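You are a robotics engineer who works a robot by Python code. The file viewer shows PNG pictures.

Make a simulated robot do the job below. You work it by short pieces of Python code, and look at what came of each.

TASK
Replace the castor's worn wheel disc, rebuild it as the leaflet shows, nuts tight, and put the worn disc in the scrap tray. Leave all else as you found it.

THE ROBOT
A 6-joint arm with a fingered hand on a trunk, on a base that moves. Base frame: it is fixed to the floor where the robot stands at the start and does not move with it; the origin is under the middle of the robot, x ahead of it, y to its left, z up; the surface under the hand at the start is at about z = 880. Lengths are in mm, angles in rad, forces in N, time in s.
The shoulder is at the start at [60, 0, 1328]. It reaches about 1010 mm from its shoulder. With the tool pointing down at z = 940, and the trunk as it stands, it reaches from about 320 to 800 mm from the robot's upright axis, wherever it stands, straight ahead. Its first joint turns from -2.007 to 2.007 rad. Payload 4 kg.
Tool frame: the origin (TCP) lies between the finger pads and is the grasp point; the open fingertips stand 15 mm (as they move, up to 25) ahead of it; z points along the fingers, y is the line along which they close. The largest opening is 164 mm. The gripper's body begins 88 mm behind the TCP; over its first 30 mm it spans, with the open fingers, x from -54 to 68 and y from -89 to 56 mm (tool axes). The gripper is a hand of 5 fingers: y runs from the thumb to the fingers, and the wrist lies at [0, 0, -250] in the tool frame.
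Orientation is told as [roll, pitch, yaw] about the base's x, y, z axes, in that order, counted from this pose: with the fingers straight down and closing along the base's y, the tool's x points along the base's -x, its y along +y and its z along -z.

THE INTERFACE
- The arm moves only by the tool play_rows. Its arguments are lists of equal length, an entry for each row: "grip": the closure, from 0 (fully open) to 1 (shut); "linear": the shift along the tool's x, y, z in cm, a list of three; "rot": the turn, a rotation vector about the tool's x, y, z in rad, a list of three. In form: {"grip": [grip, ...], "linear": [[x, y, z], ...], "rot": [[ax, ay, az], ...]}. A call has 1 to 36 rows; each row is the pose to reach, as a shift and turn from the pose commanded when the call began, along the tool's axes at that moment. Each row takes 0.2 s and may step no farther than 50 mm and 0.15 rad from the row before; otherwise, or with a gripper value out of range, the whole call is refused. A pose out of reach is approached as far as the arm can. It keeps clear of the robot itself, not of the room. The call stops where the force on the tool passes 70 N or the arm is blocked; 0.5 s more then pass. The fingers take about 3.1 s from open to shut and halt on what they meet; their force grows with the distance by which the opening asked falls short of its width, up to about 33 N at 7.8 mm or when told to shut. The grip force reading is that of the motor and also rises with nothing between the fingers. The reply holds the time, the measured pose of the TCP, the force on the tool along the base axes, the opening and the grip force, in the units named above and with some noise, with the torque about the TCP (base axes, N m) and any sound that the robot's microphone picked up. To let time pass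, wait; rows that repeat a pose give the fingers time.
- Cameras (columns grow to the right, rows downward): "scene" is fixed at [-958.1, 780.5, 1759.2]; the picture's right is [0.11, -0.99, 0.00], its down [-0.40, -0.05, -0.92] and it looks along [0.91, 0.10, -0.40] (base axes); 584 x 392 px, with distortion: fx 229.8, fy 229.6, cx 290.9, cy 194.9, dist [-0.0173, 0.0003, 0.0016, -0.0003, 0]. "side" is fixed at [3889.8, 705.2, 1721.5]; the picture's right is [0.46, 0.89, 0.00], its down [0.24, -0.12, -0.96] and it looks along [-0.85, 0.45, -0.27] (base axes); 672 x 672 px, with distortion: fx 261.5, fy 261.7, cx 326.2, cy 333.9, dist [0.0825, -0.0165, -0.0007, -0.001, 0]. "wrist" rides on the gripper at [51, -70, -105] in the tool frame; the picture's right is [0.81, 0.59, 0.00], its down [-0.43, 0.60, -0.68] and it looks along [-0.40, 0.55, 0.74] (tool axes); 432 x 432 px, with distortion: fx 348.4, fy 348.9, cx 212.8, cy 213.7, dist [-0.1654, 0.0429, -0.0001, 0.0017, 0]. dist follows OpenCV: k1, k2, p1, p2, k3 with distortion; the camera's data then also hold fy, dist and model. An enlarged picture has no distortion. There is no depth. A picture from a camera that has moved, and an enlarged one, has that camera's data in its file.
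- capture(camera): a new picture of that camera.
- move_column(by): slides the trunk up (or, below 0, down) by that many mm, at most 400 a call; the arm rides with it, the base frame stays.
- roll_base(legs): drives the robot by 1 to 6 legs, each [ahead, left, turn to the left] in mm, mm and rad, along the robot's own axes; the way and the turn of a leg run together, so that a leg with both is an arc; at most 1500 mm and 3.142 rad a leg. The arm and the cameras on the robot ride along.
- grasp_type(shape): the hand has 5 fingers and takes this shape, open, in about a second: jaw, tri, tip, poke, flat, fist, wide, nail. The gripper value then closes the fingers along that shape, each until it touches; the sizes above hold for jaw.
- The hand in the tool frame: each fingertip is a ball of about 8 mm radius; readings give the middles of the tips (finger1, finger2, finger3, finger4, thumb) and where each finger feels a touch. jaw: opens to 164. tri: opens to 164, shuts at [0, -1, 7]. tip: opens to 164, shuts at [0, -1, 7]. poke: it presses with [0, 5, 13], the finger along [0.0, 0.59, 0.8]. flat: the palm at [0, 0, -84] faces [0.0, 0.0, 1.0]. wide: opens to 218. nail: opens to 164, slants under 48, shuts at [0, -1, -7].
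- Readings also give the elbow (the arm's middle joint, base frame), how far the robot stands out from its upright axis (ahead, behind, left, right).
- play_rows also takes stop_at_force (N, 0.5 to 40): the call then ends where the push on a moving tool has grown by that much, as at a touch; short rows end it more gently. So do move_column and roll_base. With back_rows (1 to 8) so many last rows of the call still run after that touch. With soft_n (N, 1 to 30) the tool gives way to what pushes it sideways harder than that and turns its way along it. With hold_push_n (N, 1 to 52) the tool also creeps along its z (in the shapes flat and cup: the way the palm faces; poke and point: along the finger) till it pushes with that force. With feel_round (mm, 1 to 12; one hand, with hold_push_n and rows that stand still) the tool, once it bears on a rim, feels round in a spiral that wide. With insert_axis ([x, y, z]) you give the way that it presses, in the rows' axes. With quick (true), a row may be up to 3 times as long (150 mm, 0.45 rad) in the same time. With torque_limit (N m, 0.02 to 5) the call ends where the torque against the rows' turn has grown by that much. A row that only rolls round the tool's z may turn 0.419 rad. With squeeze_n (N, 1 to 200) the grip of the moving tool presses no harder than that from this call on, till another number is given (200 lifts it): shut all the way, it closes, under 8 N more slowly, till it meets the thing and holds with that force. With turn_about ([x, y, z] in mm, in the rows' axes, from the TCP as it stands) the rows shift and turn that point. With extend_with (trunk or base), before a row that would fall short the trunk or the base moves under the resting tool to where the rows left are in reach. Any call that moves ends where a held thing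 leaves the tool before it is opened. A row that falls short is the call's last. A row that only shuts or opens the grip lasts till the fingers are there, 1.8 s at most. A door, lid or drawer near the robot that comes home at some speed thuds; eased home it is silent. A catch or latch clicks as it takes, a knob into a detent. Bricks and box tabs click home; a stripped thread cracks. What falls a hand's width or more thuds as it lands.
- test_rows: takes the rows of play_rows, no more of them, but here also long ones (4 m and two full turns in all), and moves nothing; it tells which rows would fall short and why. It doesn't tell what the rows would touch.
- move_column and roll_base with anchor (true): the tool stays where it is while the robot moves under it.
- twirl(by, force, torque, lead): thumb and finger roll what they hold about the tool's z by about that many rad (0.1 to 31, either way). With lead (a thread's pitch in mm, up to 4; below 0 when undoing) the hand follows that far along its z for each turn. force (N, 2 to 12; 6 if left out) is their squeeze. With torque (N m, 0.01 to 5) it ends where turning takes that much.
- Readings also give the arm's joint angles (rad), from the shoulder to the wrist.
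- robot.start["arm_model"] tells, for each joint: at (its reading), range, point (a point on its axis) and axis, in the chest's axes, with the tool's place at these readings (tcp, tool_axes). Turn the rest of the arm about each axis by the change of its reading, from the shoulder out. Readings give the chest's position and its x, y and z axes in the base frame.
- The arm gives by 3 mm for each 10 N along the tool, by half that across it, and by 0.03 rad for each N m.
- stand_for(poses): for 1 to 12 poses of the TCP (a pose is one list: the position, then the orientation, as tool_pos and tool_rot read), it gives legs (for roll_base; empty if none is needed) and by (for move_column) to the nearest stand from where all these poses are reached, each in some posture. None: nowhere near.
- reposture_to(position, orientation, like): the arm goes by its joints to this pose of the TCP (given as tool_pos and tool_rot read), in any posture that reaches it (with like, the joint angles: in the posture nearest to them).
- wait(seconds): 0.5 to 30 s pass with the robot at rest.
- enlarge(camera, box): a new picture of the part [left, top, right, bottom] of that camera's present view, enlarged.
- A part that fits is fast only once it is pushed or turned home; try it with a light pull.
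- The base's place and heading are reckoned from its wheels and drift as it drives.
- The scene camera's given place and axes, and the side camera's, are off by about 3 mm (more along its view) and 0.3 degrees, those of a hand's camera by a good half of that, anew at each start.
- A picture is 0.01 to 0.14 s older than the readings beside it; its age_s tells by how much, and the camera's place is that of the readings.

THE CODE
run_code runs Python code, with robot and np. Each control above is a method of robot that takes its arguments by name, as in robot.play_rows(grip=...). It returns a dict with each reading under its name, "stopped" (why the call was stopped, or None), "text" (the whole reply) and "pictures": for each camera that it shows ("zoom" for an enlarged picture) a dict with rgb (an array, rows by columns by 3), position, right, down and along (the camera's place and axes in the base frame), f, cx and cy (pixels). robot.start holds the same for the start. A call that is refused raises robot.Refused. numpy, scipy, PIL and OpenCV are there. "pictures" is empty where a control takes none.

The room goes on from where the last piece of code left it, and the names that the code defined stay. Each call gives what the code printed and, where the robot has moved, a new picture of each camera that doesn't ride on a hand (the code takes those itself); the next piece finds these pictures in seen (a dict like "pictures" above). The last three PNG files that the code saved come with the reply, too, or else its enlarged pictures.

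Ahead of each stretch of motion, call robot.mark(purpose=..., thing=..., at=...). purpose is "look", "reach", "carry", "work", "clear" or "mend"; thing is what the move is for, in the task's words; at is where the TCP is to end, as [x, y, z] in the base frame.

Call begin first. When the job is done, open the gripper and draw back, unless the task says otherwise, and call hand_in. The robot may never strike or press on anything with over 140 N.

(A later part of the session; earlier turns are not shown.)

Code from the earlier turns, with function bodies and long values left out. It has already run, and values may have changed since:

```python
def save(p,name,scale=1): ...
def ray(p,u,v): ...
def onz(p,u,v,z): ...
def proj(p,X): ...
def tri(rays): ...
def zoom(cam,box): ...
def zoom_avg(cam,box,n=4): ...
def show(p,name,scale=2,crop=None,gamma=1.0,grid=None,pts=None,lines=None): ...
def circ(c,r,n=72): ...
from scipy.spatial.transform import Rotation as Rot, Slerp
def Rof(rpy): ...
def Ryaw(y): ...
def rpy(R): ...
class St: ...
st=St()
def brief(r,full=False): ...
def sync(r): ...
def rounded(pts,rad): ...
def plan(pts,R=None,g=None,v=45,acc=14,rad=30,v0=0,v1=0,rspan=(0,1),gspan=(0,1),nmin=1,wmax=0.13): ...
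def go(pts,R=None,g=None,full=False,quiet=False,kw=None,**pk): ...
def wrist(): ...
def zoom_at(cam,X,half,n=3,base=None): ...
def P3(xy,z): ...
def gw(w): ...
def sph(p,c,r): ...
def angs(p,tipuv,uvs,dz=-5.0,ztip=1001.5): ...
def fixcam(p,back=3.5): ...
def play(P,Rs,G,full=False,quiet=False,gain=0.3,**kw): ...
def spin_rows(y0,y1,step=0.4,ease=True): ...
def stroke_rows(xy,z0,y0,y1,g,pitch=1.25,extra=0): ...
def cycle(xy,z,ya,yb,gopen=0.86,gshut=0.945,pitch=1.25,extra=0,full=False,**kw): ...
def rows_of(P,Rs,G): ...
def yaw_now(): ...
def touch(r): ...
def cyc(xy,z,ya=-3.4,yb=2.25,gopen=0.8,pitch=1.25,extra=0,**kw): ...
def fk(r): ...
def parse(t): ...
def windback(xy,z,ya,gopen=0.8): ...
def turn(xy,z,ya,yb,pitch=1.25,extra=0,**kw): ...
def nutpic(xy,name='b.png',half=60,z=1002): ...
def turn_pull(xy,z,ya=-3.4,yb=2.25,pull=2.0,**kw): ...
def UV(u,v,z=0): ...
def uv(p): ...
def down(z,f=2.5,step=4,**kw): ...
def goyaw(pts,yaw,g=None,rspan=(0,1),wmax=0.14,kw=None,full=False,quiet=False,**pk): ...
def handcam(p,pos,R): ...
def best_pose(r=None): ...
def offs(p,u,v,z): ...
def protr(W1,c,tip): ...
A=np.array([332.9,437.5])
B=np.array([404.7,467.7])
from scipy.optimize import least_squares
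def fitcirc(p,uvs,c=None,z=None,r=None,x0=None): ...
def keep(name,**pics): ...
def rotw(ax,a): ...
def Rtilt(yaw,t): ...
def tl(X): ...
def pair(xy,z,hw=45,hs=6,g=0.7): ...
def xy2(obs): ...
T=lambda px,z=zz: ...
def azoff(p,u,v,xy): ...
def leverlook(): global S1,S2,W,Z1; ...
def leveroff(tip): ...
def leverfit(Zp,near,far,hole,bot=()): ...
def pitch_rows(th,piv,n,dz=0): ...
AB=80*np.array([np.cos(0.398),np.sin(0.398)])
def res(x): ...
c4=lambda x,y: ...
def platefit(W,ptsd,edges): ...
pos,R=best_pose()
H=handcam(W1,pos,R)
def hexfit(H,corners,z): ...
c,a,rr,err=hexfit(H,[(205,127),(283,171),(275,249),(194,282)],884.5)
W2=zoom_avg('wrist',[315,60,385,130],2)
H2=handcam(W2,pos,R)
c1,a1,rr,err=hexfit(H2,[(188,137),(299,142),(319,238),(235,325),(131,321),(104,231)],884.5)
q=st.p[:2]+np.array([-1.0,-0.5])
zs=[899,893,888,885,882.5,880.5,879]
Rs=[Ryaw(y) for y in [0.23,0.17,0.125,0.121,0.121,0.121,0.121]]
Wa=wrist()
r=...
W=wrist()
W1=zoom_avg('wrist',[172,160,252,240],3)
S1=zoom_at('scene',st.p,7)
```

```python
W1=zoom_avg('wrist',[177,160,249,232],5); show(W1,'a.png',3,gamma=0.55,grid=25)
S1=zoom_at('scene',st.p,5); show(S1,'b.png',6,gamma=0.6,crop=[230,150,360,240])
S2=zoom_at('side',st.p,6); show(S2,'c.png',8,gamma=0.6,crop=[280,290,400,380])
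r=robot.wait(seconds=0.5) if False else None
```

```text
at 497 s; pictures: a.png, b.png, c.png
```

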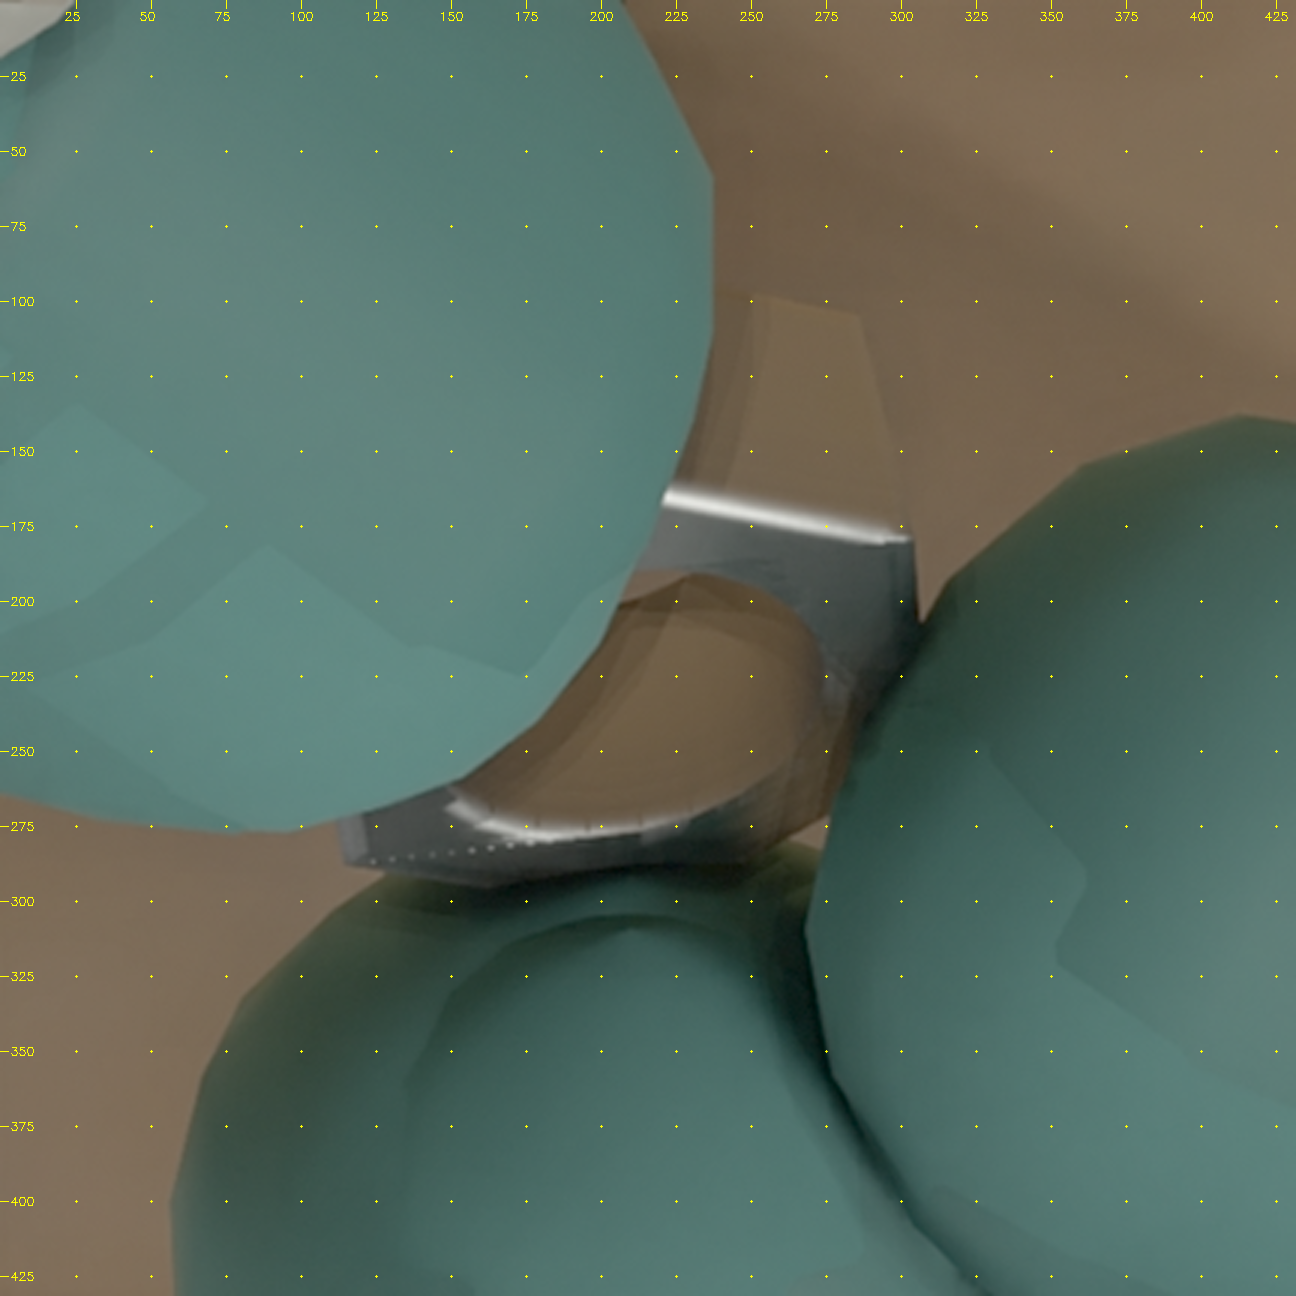

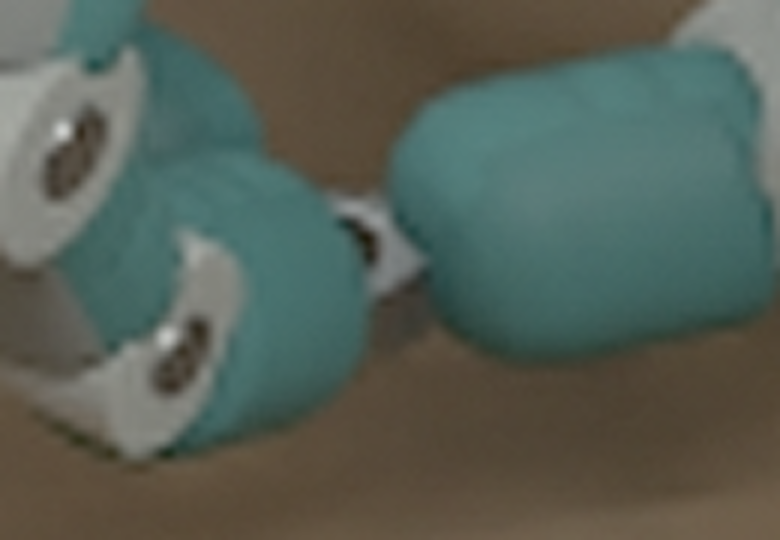

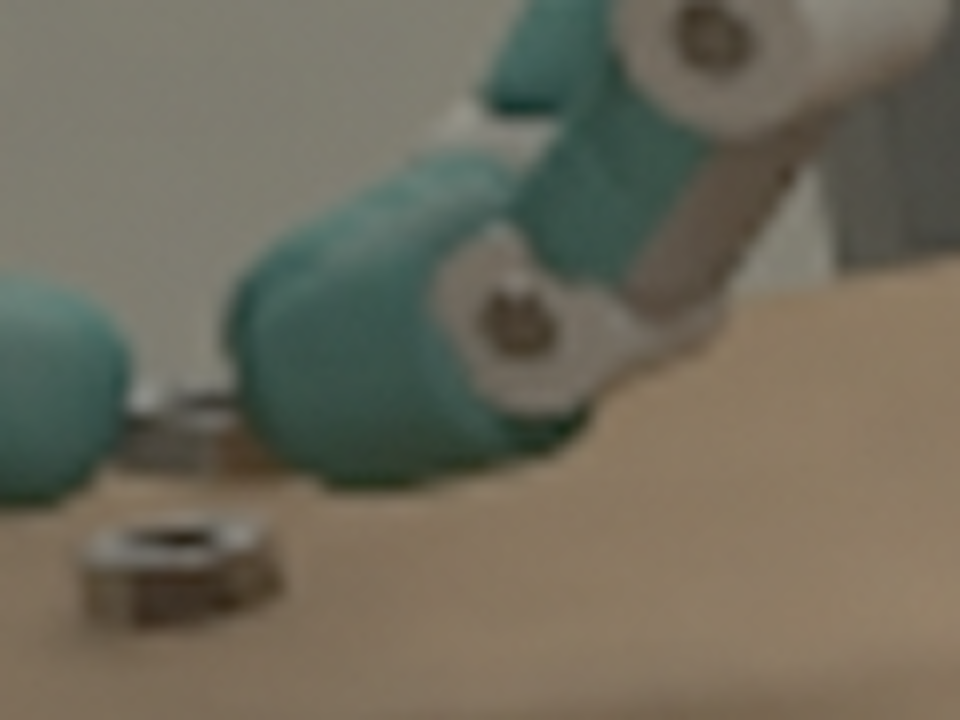

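```python
def nutfit(Wp,corners,edges,bore,botc=(),x0=None):
    Ht=handcam(Wp,np.zeros(3),np.eye(3)); rc=7.55
    cor=lambda k,dz=0:np.array([rc*np.cos(k*np.pi/3),rc*np.sin(k*np.pi/3),dz])
    def res(x):
        Rl=Rot.from_rotvec([x[3],x[4],0]).as_matrix()@Rot.from_rotvec([0,0,x[5]]).as_matrix(); out=[]
        def hit(px,dz=0):
            o,d=ray(Ht,*px); o=Rl.T@(o-x[:3]); d=Rl.T@d; return o+d*(dz-o[2])/d[2]
        for k,px in corners: out+=list((hit(px)-cor(k))[:2])
        for k,px in botc: out+=list((hit(px,6.2)-cor(k,6.2))[:2])
        for k,px in edges:
            n=np.array([np.cos((k+0.5)*np.pi/3),np.sin((k+0.5)*np.pi/3),0]); out.append(hit(px)@n-rc*np.cos(np.pi/6))
        out+=[0.5*(np.linalg.norm(hit(px)[:2])-4.35) for px in bore]
        out.append(0.1*(x[2]+4))
        return out
    best=None
    for a in np.arange(-3,3.2,0.5):
        s=least_squares(res,[0,-1,-4,0,0,a])
        if best is None or s.cost<best.cost: best=s
    x=best.x; ax=Rot.from_rotvec([x[3],x[4],0]).apply([0,0,1]); return x,ax,np.abs(best.fun).max()
for sgn in (1,-1):
    E=lambda k: k if sgn==1 else -k-1
    x,ax,err=nutfit(W1,[(0,(304,179)),(3,(114,288))],[(E(-1),(222,162)),(E(0),(305.5,206)),(E(3),(112,273)),(E(2),(163,295)),(E(1),(256,283)),(E(1),(275,272))],[(230,191),(255,197),(272,217),(268,243),(250,261),(220,272),(185,276),(160,267)],[(0,(286,104))])
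    print(sgn,x.round(3),ax.round(3),err)
```

```text
1 [ 0.663 -1.724 -5.483  0.239 -0.017 -0.011] [-0.017 -0.237  0.971] 0.14833578095322714
-1 [-0.402  0.013 -2.836 -4.299 -1.94   0.987] [ 0.411 -0.911  0.004] 0.18881782959077675
at 497 s; pictures: none, as the robot has not moved
```

```python
xn=np.array([0.663,-1.724,-5.483]); tn=np.array([0.239,-0.017,0]); axn=Rot.from_rotvec(tn).apply([0,0,1]); nb=xn+6.2*axn
RN1=Ryaw(0.121)@Rot.from_rotvec(-0.9*tn).as_matrix()
AC=np.array([332.8,436.4])
tgt=P3(AC,1004.3+6)-RN1@nb; print(tgt,RN1@axn)
robot.mark(purpose='carry',thing='first nut',at=(tgt-np.array([0,0,10])).tolist())
r=go([P3(st.p,1045),P3(tgt,1045),tgt],RN1,1.0,rad=35,v=30,acc=8,rspan=(0.3,0.9),full=True)
W1=zoom_avg('wrist',[167,145,259,237],4); show(W1,'a.png',3,gamma=0.55,grid=25)
S1=zoom_at('scene',P3(A,1008),5); show(S1,'b.png',5,gamma=0.6,crop=[200,130,390,260],grid=10)
S2=zoom_at('side',P3(A,1008),6); show(S2,'c.png',8,gamma=0.6,crop=[270,290,390,390],grid=10)
```

```text
[ 333.00521311  439.45087462 1011.50011215] [ 0.00457198 -0.0235178  -0.99971296]
t: 500.6
tool_pos: [333.0, 439.7, 1009.9]
tool_rot: [0.218, 0.015, 0.12]
ft_force: [-0.9, -0.2, 0.3]
ft_torque: [0.03, 0.03, -0.01]
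width: 10.7
grasp_force: 5.0
shape: nail
fingertips: [[93.3, -30.2, 3.2], [7.3, 9.8, -8.4], [-8.2, 10.4, -8.2], [-96.5, -31.0, 2.5], [-0.9, -13.4, -7.5]]
touch: [-, [3.0, 5.9, -2.5], [-3.6, 5.7, -1.9], -, [-2.1, -6.9, -1.8]]
joint angles: [-0.937, 0.641, 0.0, 1.983, 0.422, 0.398, -1.133]
elbow: [202.7, 192.1, 1588.6]
joints allow a turn about the tool's z of: [4.014, -1.92]
trunk travel left (down, up): [-856.0, 134.0]
robot x, y, heading: [2.8, -1.3, 0.004]
stands out: [445.0, 308.0, 496.0, 308.0]
chest position: [0.7, 2.8, 1327.8]
chest axes: [[1.0, 0.0, -0.0007], [0.0, 1.0, -0.0024], [0.0007, 0.0024, 1.0]]
at 501 s; pictures: scene, side, a.png, b.png, c.png
```

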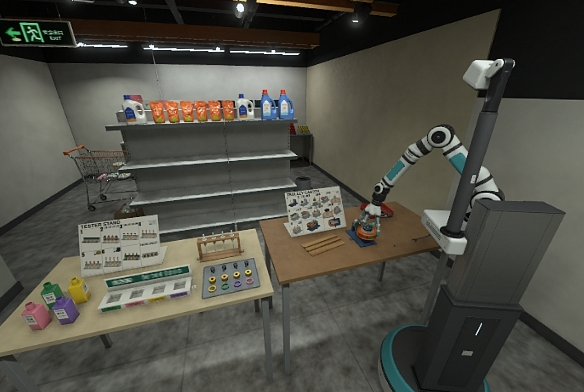

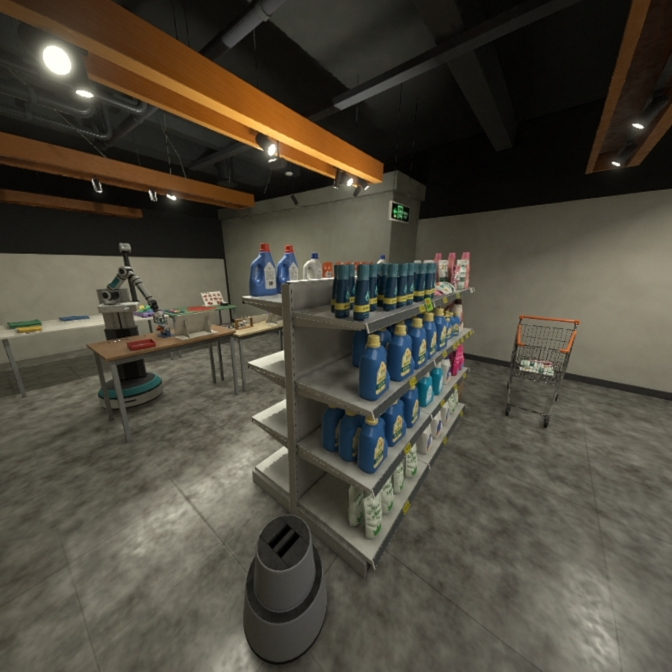

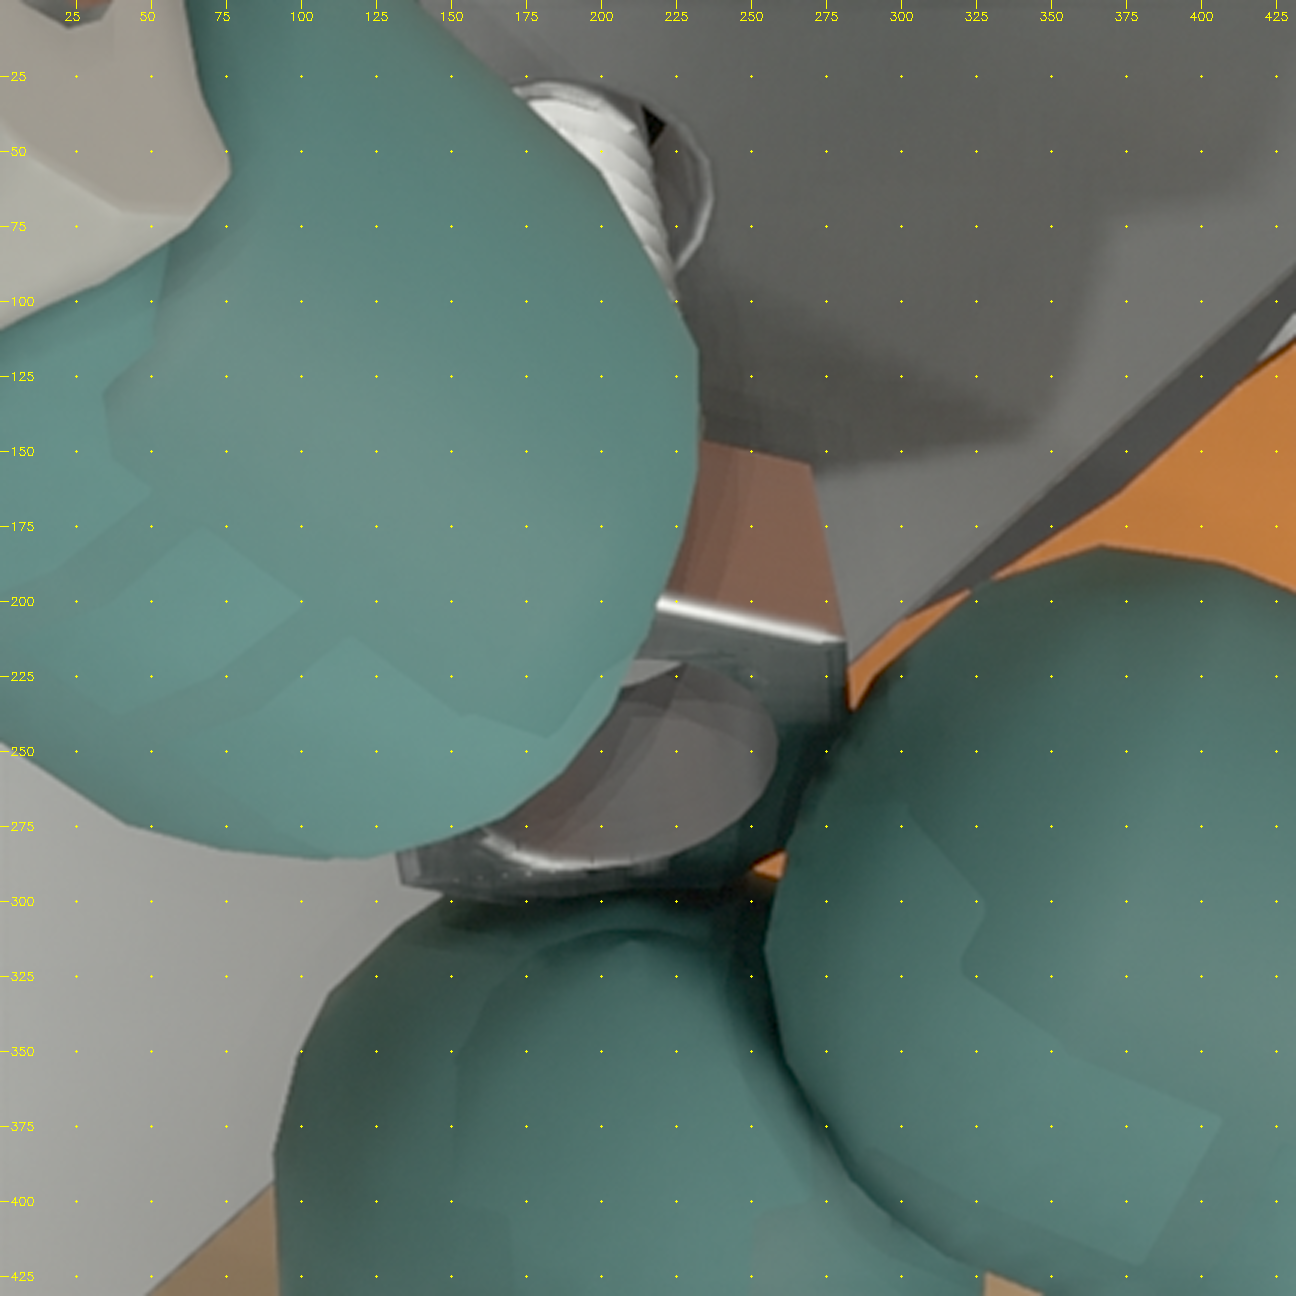

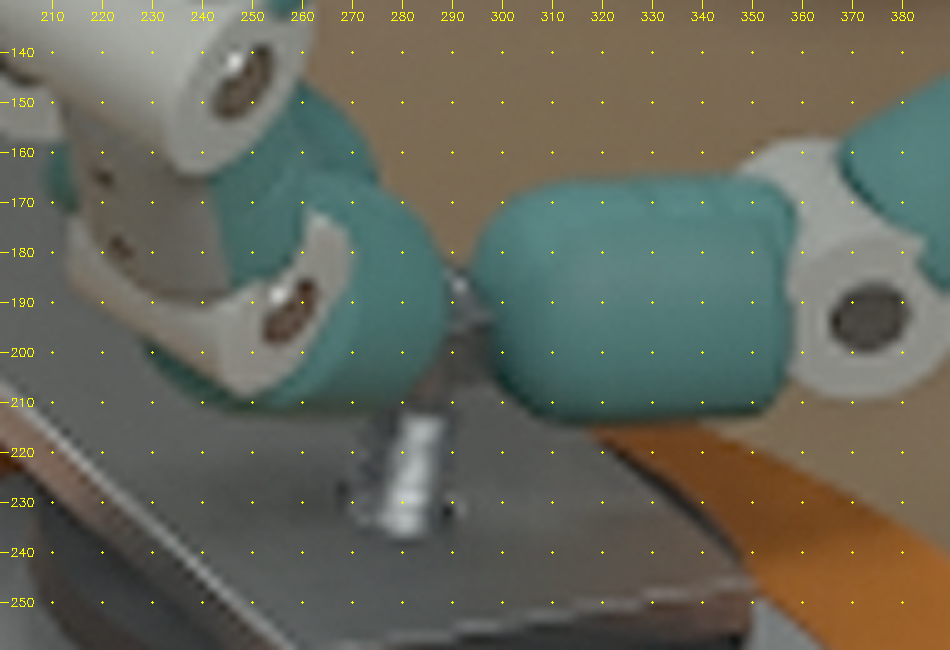

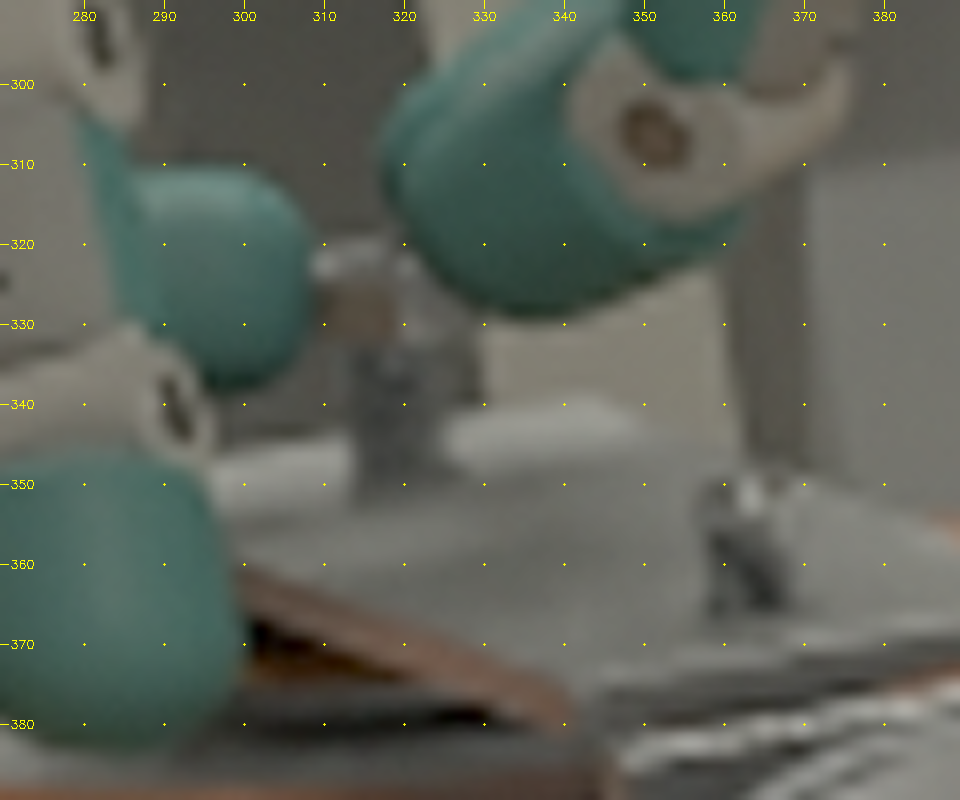

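```python
pos,R=best_pose(); H=handcam(W1,pos,R)
E=lambda k:k
x,ax,err=nutfit(W1,[(0,(282,213)),(3,(134,294.5))],[(-1,(219,198.5)),(0,(283.5,235)),(3,(132,284)),(2,(165,299.5)),(1,(250,289)),(1,(262,284))],[(229,221),(247,228),(258,246),(253,266),(238,279),(212,286),(187,287),(166,279)],[(0,(270,154.5))])
print(x.round(3),ax.round(3),err)
nbw=pos+R@(x[:3]+6.2*ax); print('nut bottom',nbw,'axis',R@ax,pos)
ph=fitcirc(H,[(171,29.5),(188,26.5),(210,32),(227,43),(235,56),(236.5,68),(232,81),(226,89)],z=992.3,r=5.15); print('plate hole',ph)
e1,n=azoff(H,214,40,nbw[:2]); e2,_=azoff(H,222,85,nbw[:2]); print('stud right edge',e1,e2,n)
sb=fitcirc(H,[(175,32.5),(187,30.5),(200,33),(212,41)],z=993.0,r=4.0); print('stud foot',sb)
W=wrist(); show(W,'a.png',2,gamma=0.6,grid=50)
Z2=zoom_at('wrist',P3(B,1000),40,base=W); show(Z2,'b.png',2,gamma=0.6,grid=50)
```

```text
[ 3.380e-01 -1.685e+00 -5.263e+00  2.250e-01  3.000e-03 -4.000e-03] [ 0.003 -0.223  0.975] 0.1272503566124783
nut bottom [ 332.8011737   436.76289319 1008.44361892] axis [-0.01683792 -0.0087231  -0.99982018] [ 332.83650701  439.61260512 1009.86434525]
plate hole (array([332.56, 437.57]), 992.3, 5.15, 0.11)
stud right edge 4.0631852636927235 3.958365053361466 [-0.93994802  0.34131763]
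stud foot (array([332.1 , 436.25]), 993.0, 4.0, 0.1)
at 501 s; pictures: a.png, b.png
```

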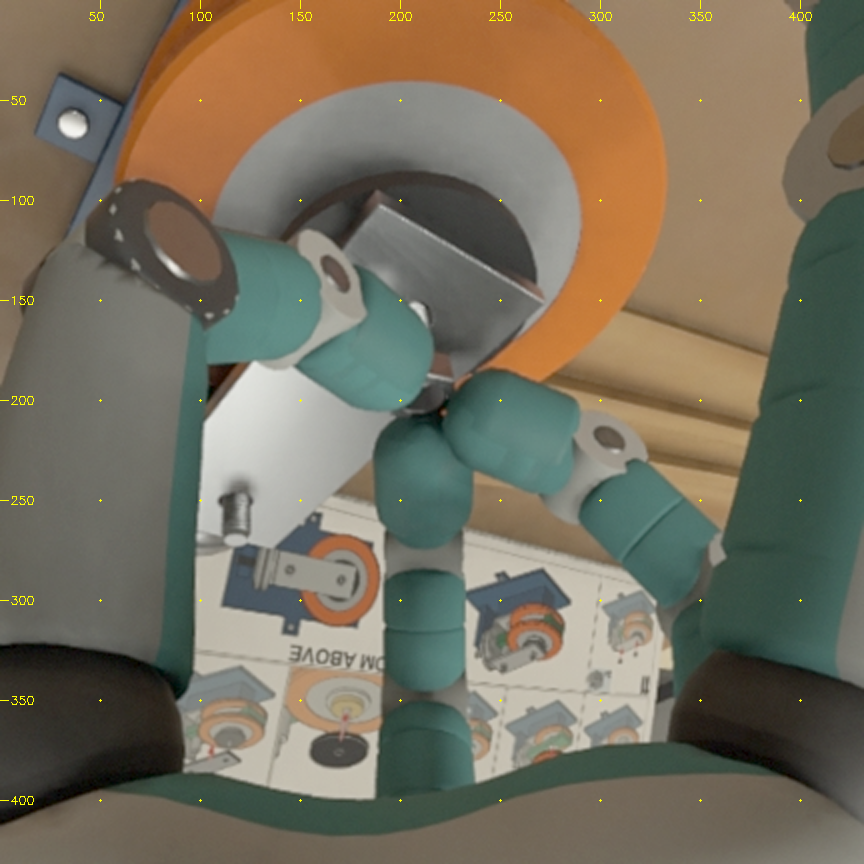

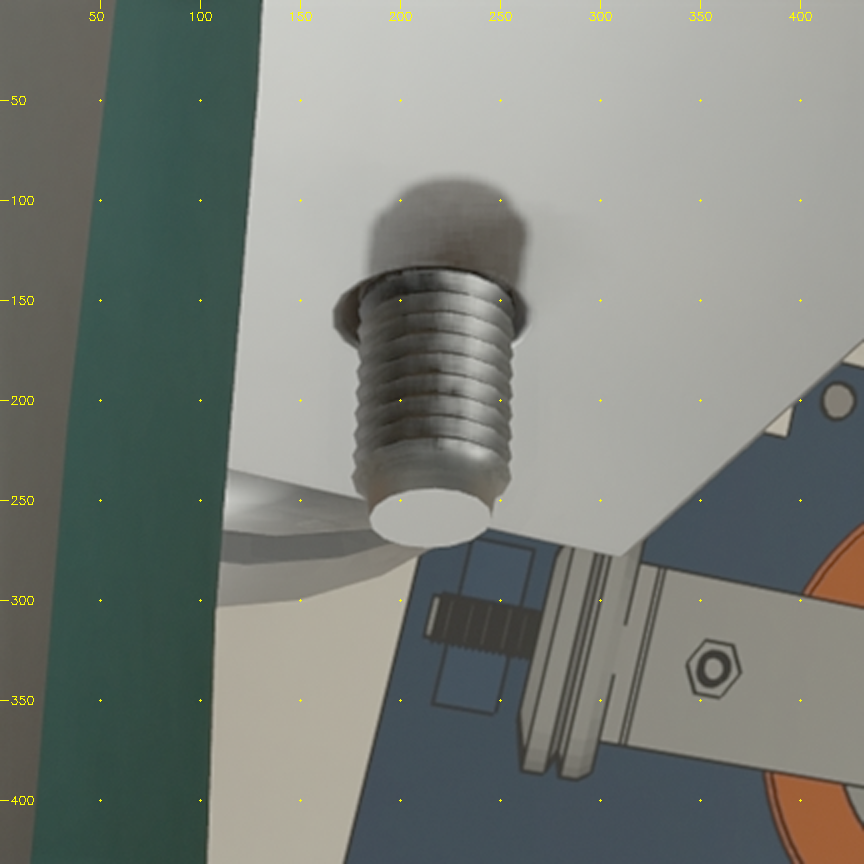

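```python
H2=handcam(Z2,pos,R)
e,n=azoff(H2,215,258.5,nbw[:2]+AB); print('B lateral',e,n, onz(H2,215,258.5,1004.3)[:2]-AB-nbw[:2])
d=np.array([-0.15,-0.3])
q=st.p[:2]+d; z0=st.p[2]
P=[P3(q,z0-k) for k in [1.5,3,4.2,5.4,6.6,7.8,9,10.2,11.4]]
r=play(P,[st.R]*len(P),[1.0]*len(P),stop_at_force=1.8,full=True)
W1=zoom_avg('wrist',[167,145,259,237],3); show(W1,'a.png',2,gamma=0.55,grid=25)
S1=zoom_at('scene',P3(A,1008),5); show(S1,'b.png',5,gamma=0.6,crop=[200,130,390,260],grid=10)
S2=zoom_at('side',P3(A,1008),6); show(S2,'c.png',8,gamma=0.6,crop=[270,290,390,390],grid=10)
```

```text
B lateral 0.27489509064103795 [-0.74703829  0.66478101] [0.53697851 1.01693429]
t: 502.4
tool_pos: [332.3, 440.7, 1004.5]
tool_rot: [0.218, 0.015, 0.12]
ft_force: [-0.6, 0.3, -0.2]
ft_torque: [0.01, -0.01, 0.01]
width: 10.3
grasp_force: 4.7
shape: nail
fingertips: [[93.3, -30.2, 3.2], [7.3, 9.8, -8.4], [-7.5, 10.5, -8.0], [-96.5, -31.0, 2.5], [-0.9, -13.4, -7.5]]
touch: [-, [1.4, 5.2, -3.5], [-3.3, 7.2, -2.6], -, [-0.9, -7.6, -2.2]]
joint angles: [-0.937, 0.651, 0.0, 1.983, 0.433, 0.387, -1.143]
elbow: [204.1, 196.4, 1583.8]
joints allow a turn about the tool's z of: [4.014, -1.92]
trunk travel left (down, up): [-856.0, 134.0]
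robot x, y, heading: [2.8, -1.3, 0.004]
stands out: [445.0, 308.0, 495.0, 308.0]
chest position: [0.8, 2.9, 1327.8]
chest axes: [[1.0, 0.0, -0.0008], [0.0, 1.0, -0.0025], [0.0008, 0.0025, 1.0]]
stopped in row 7: the force on the tool changed by as much as was asked; the commanded pose now lies on the row's line, as far along as the tool got
at 502 s; pictures: scene, side, a.png, b.png, c.png
```

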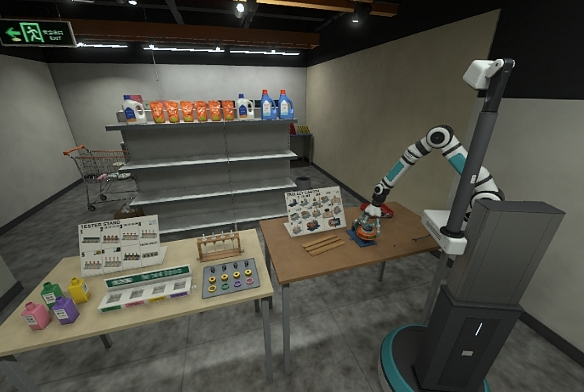

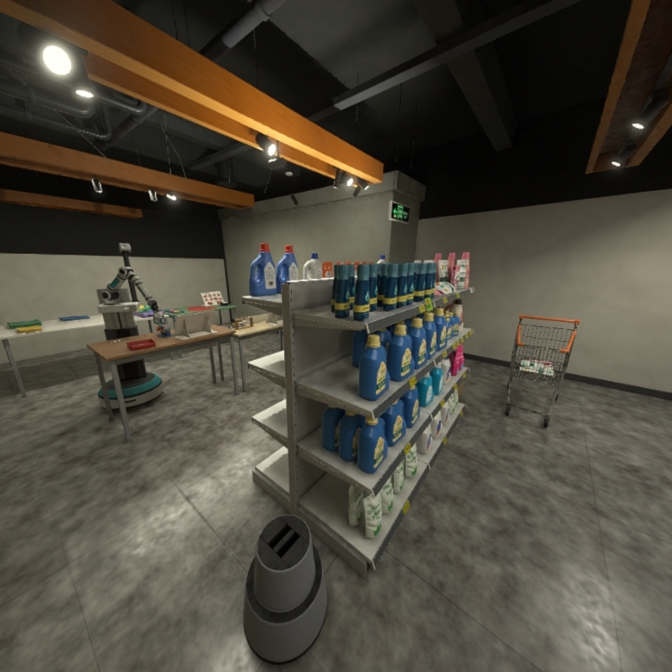

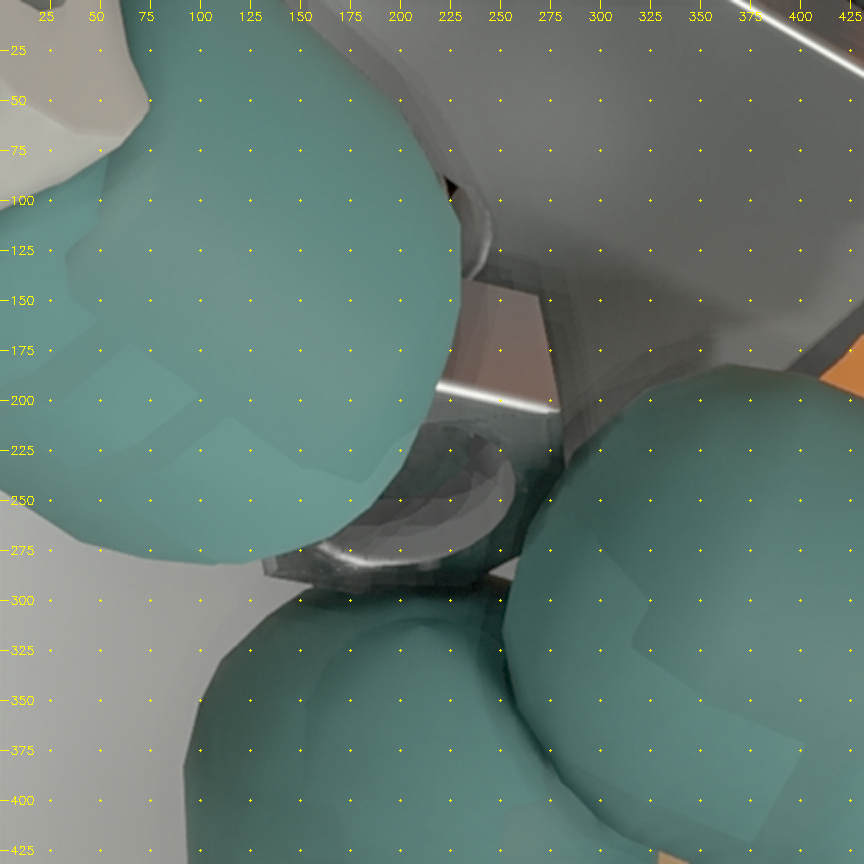

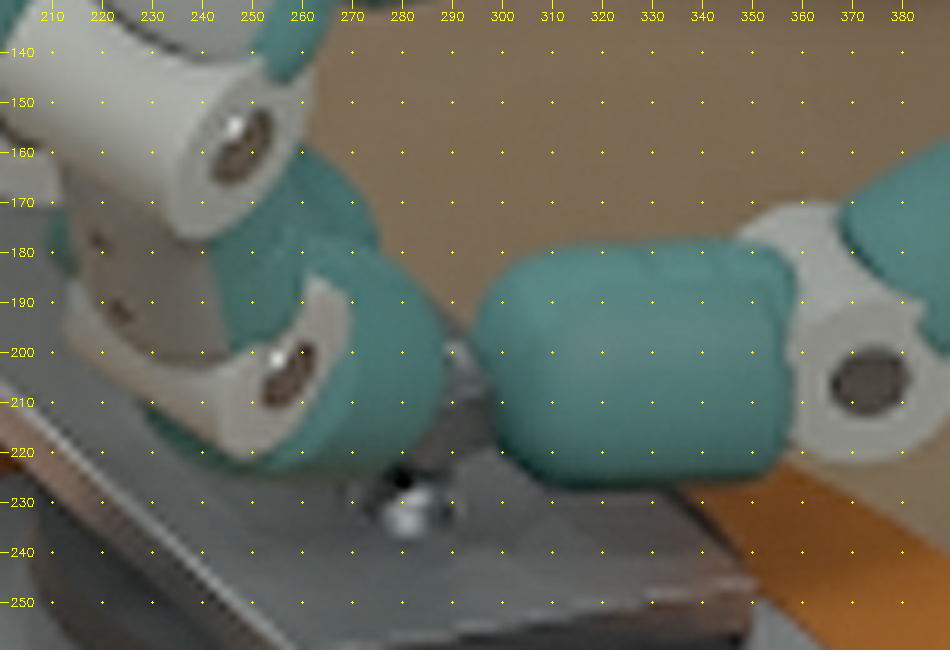

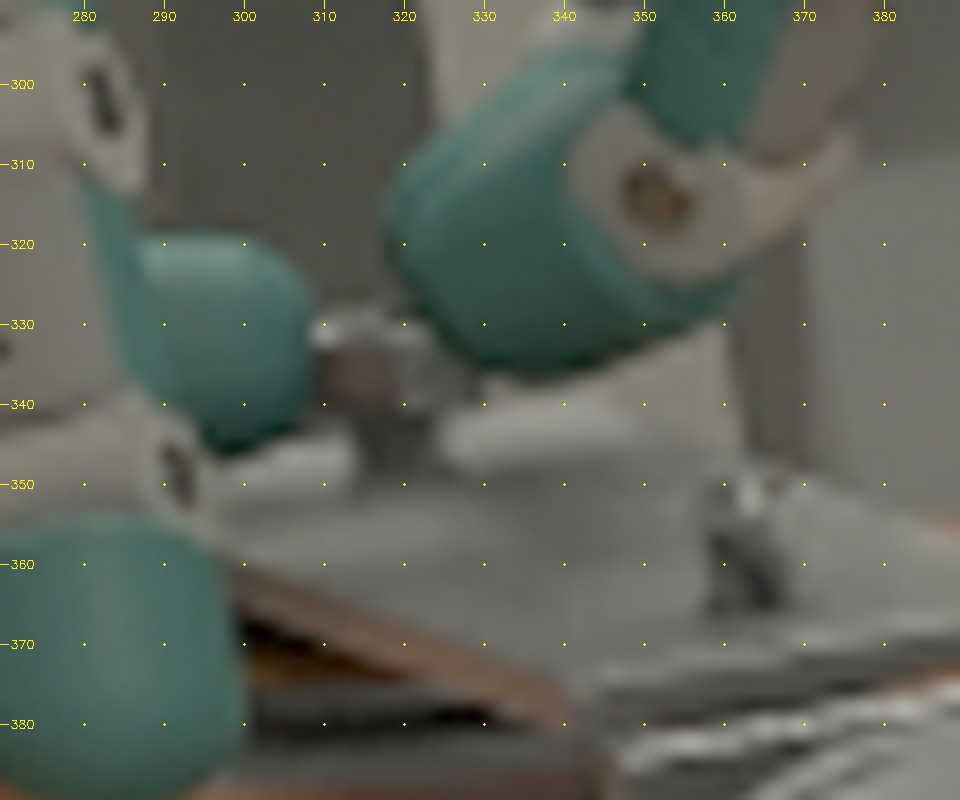

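```python
robot.mark(purpose='work',thing='front nut',at=[332.8,436.8,1002])
off=np.array([0.34,-2.4,-0.5]); piv=st.p+st.R@off; print(piv,st.p)
P=[];Rs=[]
for k in (1,2,3):
    Rk=Ryaw(0.121-0.04*k)@Rot.from_rotvec(-0.9*tn*(1-k/3)).as_matrix(); o=off*(1-k/3)+np.array([0.1,-0.7,-0.5])*k/3
    P.append(piv-Rk@o+np.array([0,0,-0.3*k])); Rs.append(Rk)
xy=0.5*(P[-1][:2]+piv[:2])
p,r_,g=stroke_rows(xy,P[-1][2],0.0,-2.6,1.0,extra=-0.6)
P[-1]=P3(xy,P[-1][2])
r=play(P+p,Rs+r_,[1.0]*(3+len(p)),full=True,gain=0)
W=wrist(); show(W,'c.png',2,gamma=0.6)
W1=zoom_avg('wrist',[167,145,259,237],3); show(W1,'a.png',2,gamma=0.55,grid=25)
S1=zoom_at('scene',P3(A,1008),5); show(S1,'b.png',5,gamma=0.6,crop=[200,130,390,260],grid=10)
```

```text
[ 332.81733335  436.67623996 1004.49144513] [ 332.85521311  439.15087462 1004.51011215]
t: 505.1
tool_pos: [332.4, 437.5, 1002.4]
tool_rot: [0.002, -0.001, -2.606]
ft_force: [0.3, 0.0, 2.7]
ft_torque: [0.02, -0.01, 0.01]
width: 11.1
grasp_force: 5.0
shape: nail
fingertips: [[93.3, -30.2, 3.2], [7.7, 9.8, -7.8], [-7.5, 10.5, -8.0], [-97.6, -32.3, 0.7], [-0.9, -13.4, -7.5]]
touch: [-, [5.1, 6.3, -3.5], [-1.8, 8.0, -1.9], -, [0.8, -7.1, -1.0]]
joint angles: [-1.012, 0.705, 0.0, 1.857, -0.002, 0.578, 2.049]
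elbow: [194.7, 220.2, 1571.7]
joints allow a turn about the tool's z of: [0.873, -5.061]
trunk travel left (down, up): [-856.0, 134.0]
robot x, y, heading: [2.8, -1.3, 0.004]
stands out: [410.0, 308.0, 554.0, 308.0]
chest position: [0.7, 2.9, 1327.9]
chest axes: [[1.0, 0.0, -0.0007], [0.0, 1.0, -0.0025], [0.0007, 0.0025, 1.0]]
at 505 s; pictures: scene, side, c.png, a.png, b.png
```

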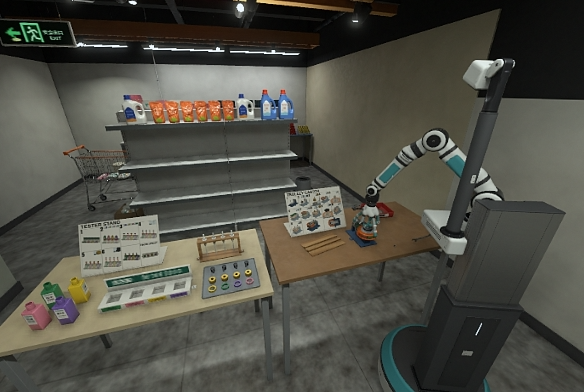

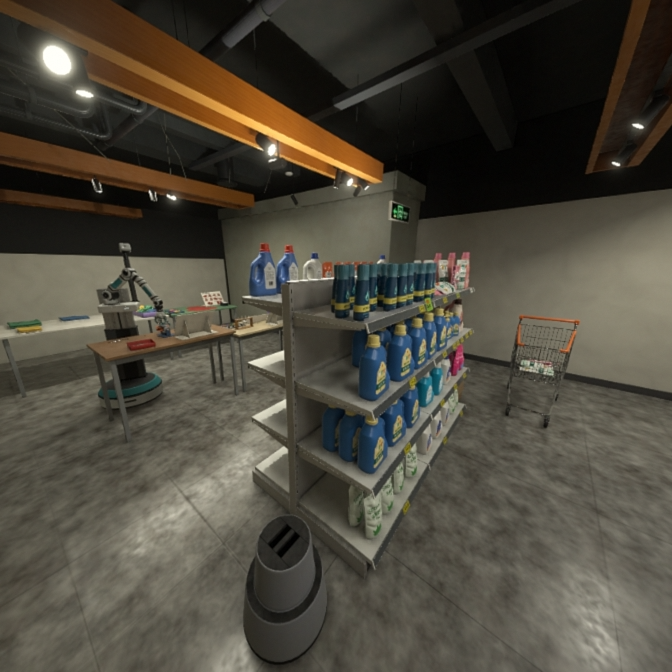

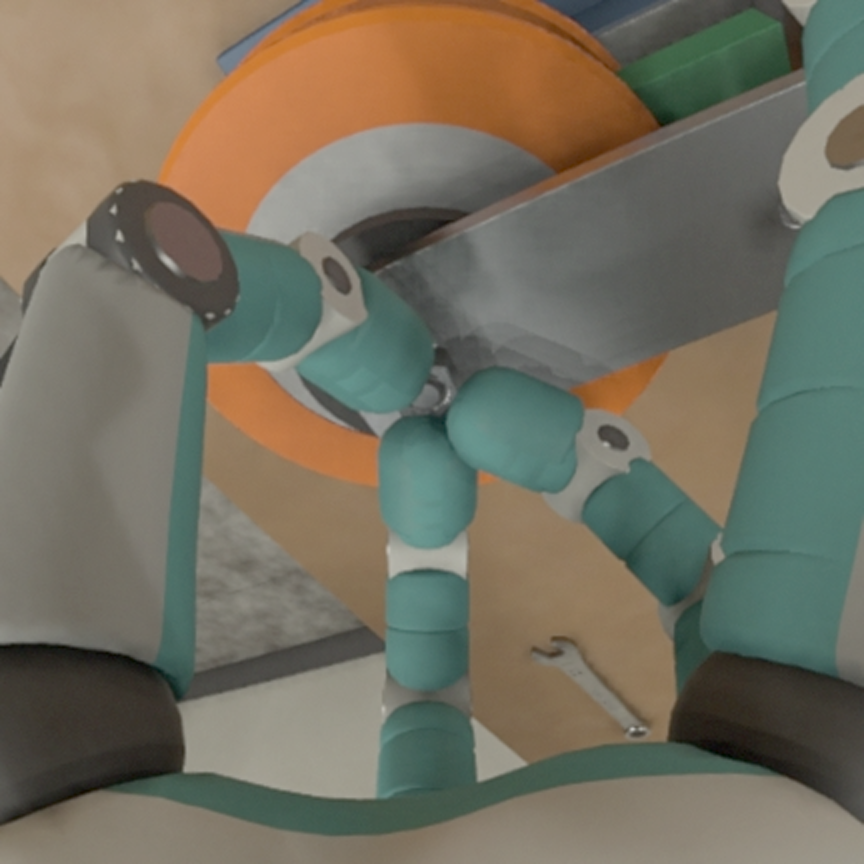

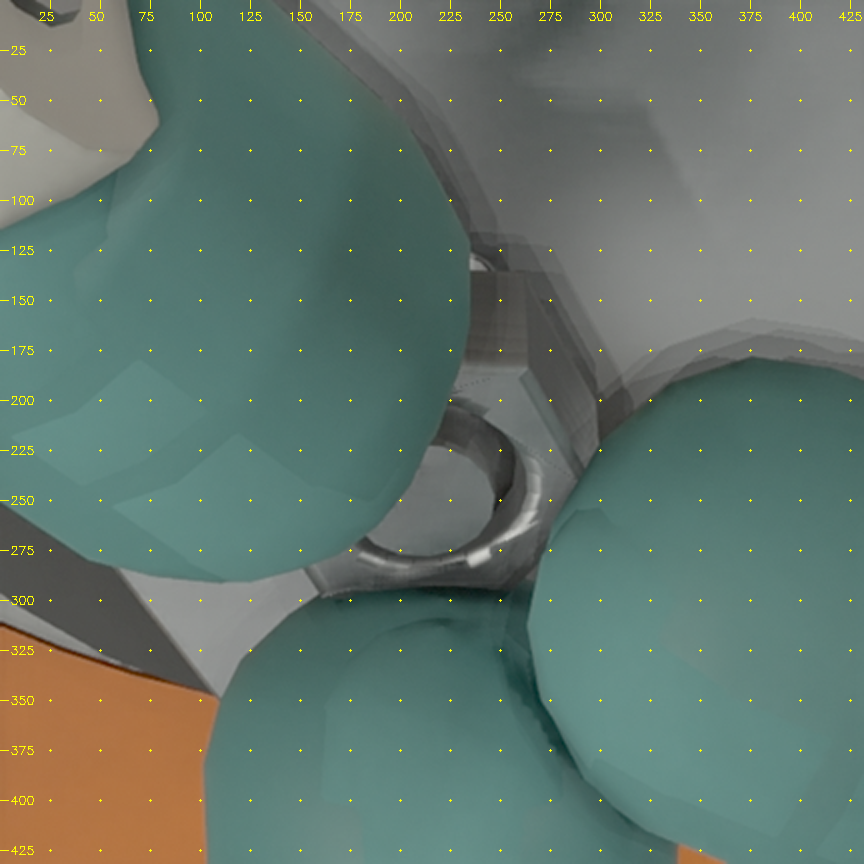

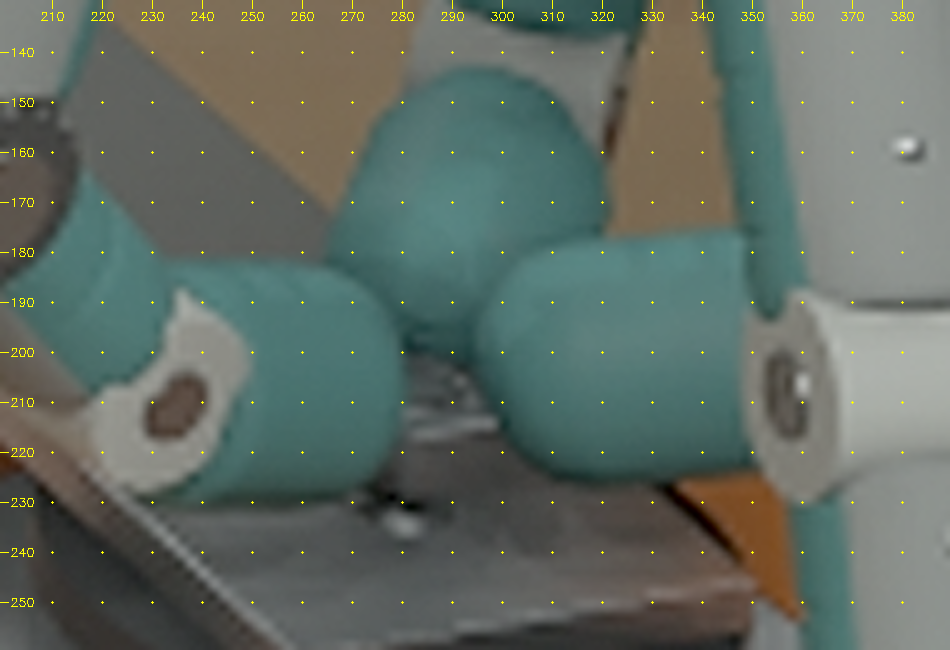

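```python
robot.mark(purpose='clear',thing='front nut',at=P3(st.p,1040).tolist())
r=play([st.p.copy()]*2,[st.R]*2,[gw(25)]*2,gain=0); print(r['fingertips'])
WA=nutpic(A,'c.png',45,1003)
robot.mark(purpose='reach',thing='second nut',at=P3(c1,881).tolist())
N1c=c1+np.array([0.6,1.2])
r=goyaw([P3(st.p,1042),P3(N1c,1042),P3(N1c,903)],-0.384,gw(25),rspan=(0.12,0.9),rad=30,v=26,acc=8,full=True)
W=wrist(); show(fixcam(W),'a.png',2,gamma=0.7,grid=50,pts=[P3(c1,884.5)])
W1=zoom_at('wrist',P3(c1,884),40,base=W); show(fixcam(W1),'b.png',2,gamma=0.7,grid=50)
```

```text
t 506.8 pos [332.2, 437.4, 1001.9] rot [0.003, 0.0, -2.599] F [-0.1, 0.4, 1.2] T [0.02, -0.04, 0.01] w 24.8 gf 0.1 stop None
[[111.6, -36.4, -11.4], [12.6, 16.7, -8.0], [-11.8, 17.1, -7.1], [-111.3, -36.0, -9.6], [0.0, -20.2, -7.5]]
t: 512.3
tool_pos: [310.1, 262.0, 903.5]
tool_rot: [-0.004, 0.001, -0.389]
ft_force: [0.3, -0.4, -0.3]
ft_torque: [-0.01, 0.0, -0.01]
width: 24.8
grasp_force: 0.0
shape: nail
fingertips: [[111.6, -36.4, -11.4], [12.6, 16.7, -8.0], [-11.8, 17.1, -7.1], [-112.3, -35.7, -10.5], [0.0, -20.2, -7.5]]
joint angles: [-0.808, 0.775, 0.0, 2.251, -0.003, 0.115, -0.37]
elbow: [249.7, 198.6, 1552.9]
joints allow a turn about the tool's z of: [3.491, -2.618]
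trunk travel left (down, up): [-856.0, 134.0]
robot x, y, heading: [2.8, -1.3, 0.004]
stands out: [413.0, 308.0, 336.0, 308.0]
chest position: [1.0, 3.8, 1327.9]
chest axes: [[1.0, 0.0, -0.0009], [0.0, 1.0, -0.0022], [0.0009, 0.0022, 1.0]]
at 512 s; pictures: scene, side, c.png, a.png, b.png
```

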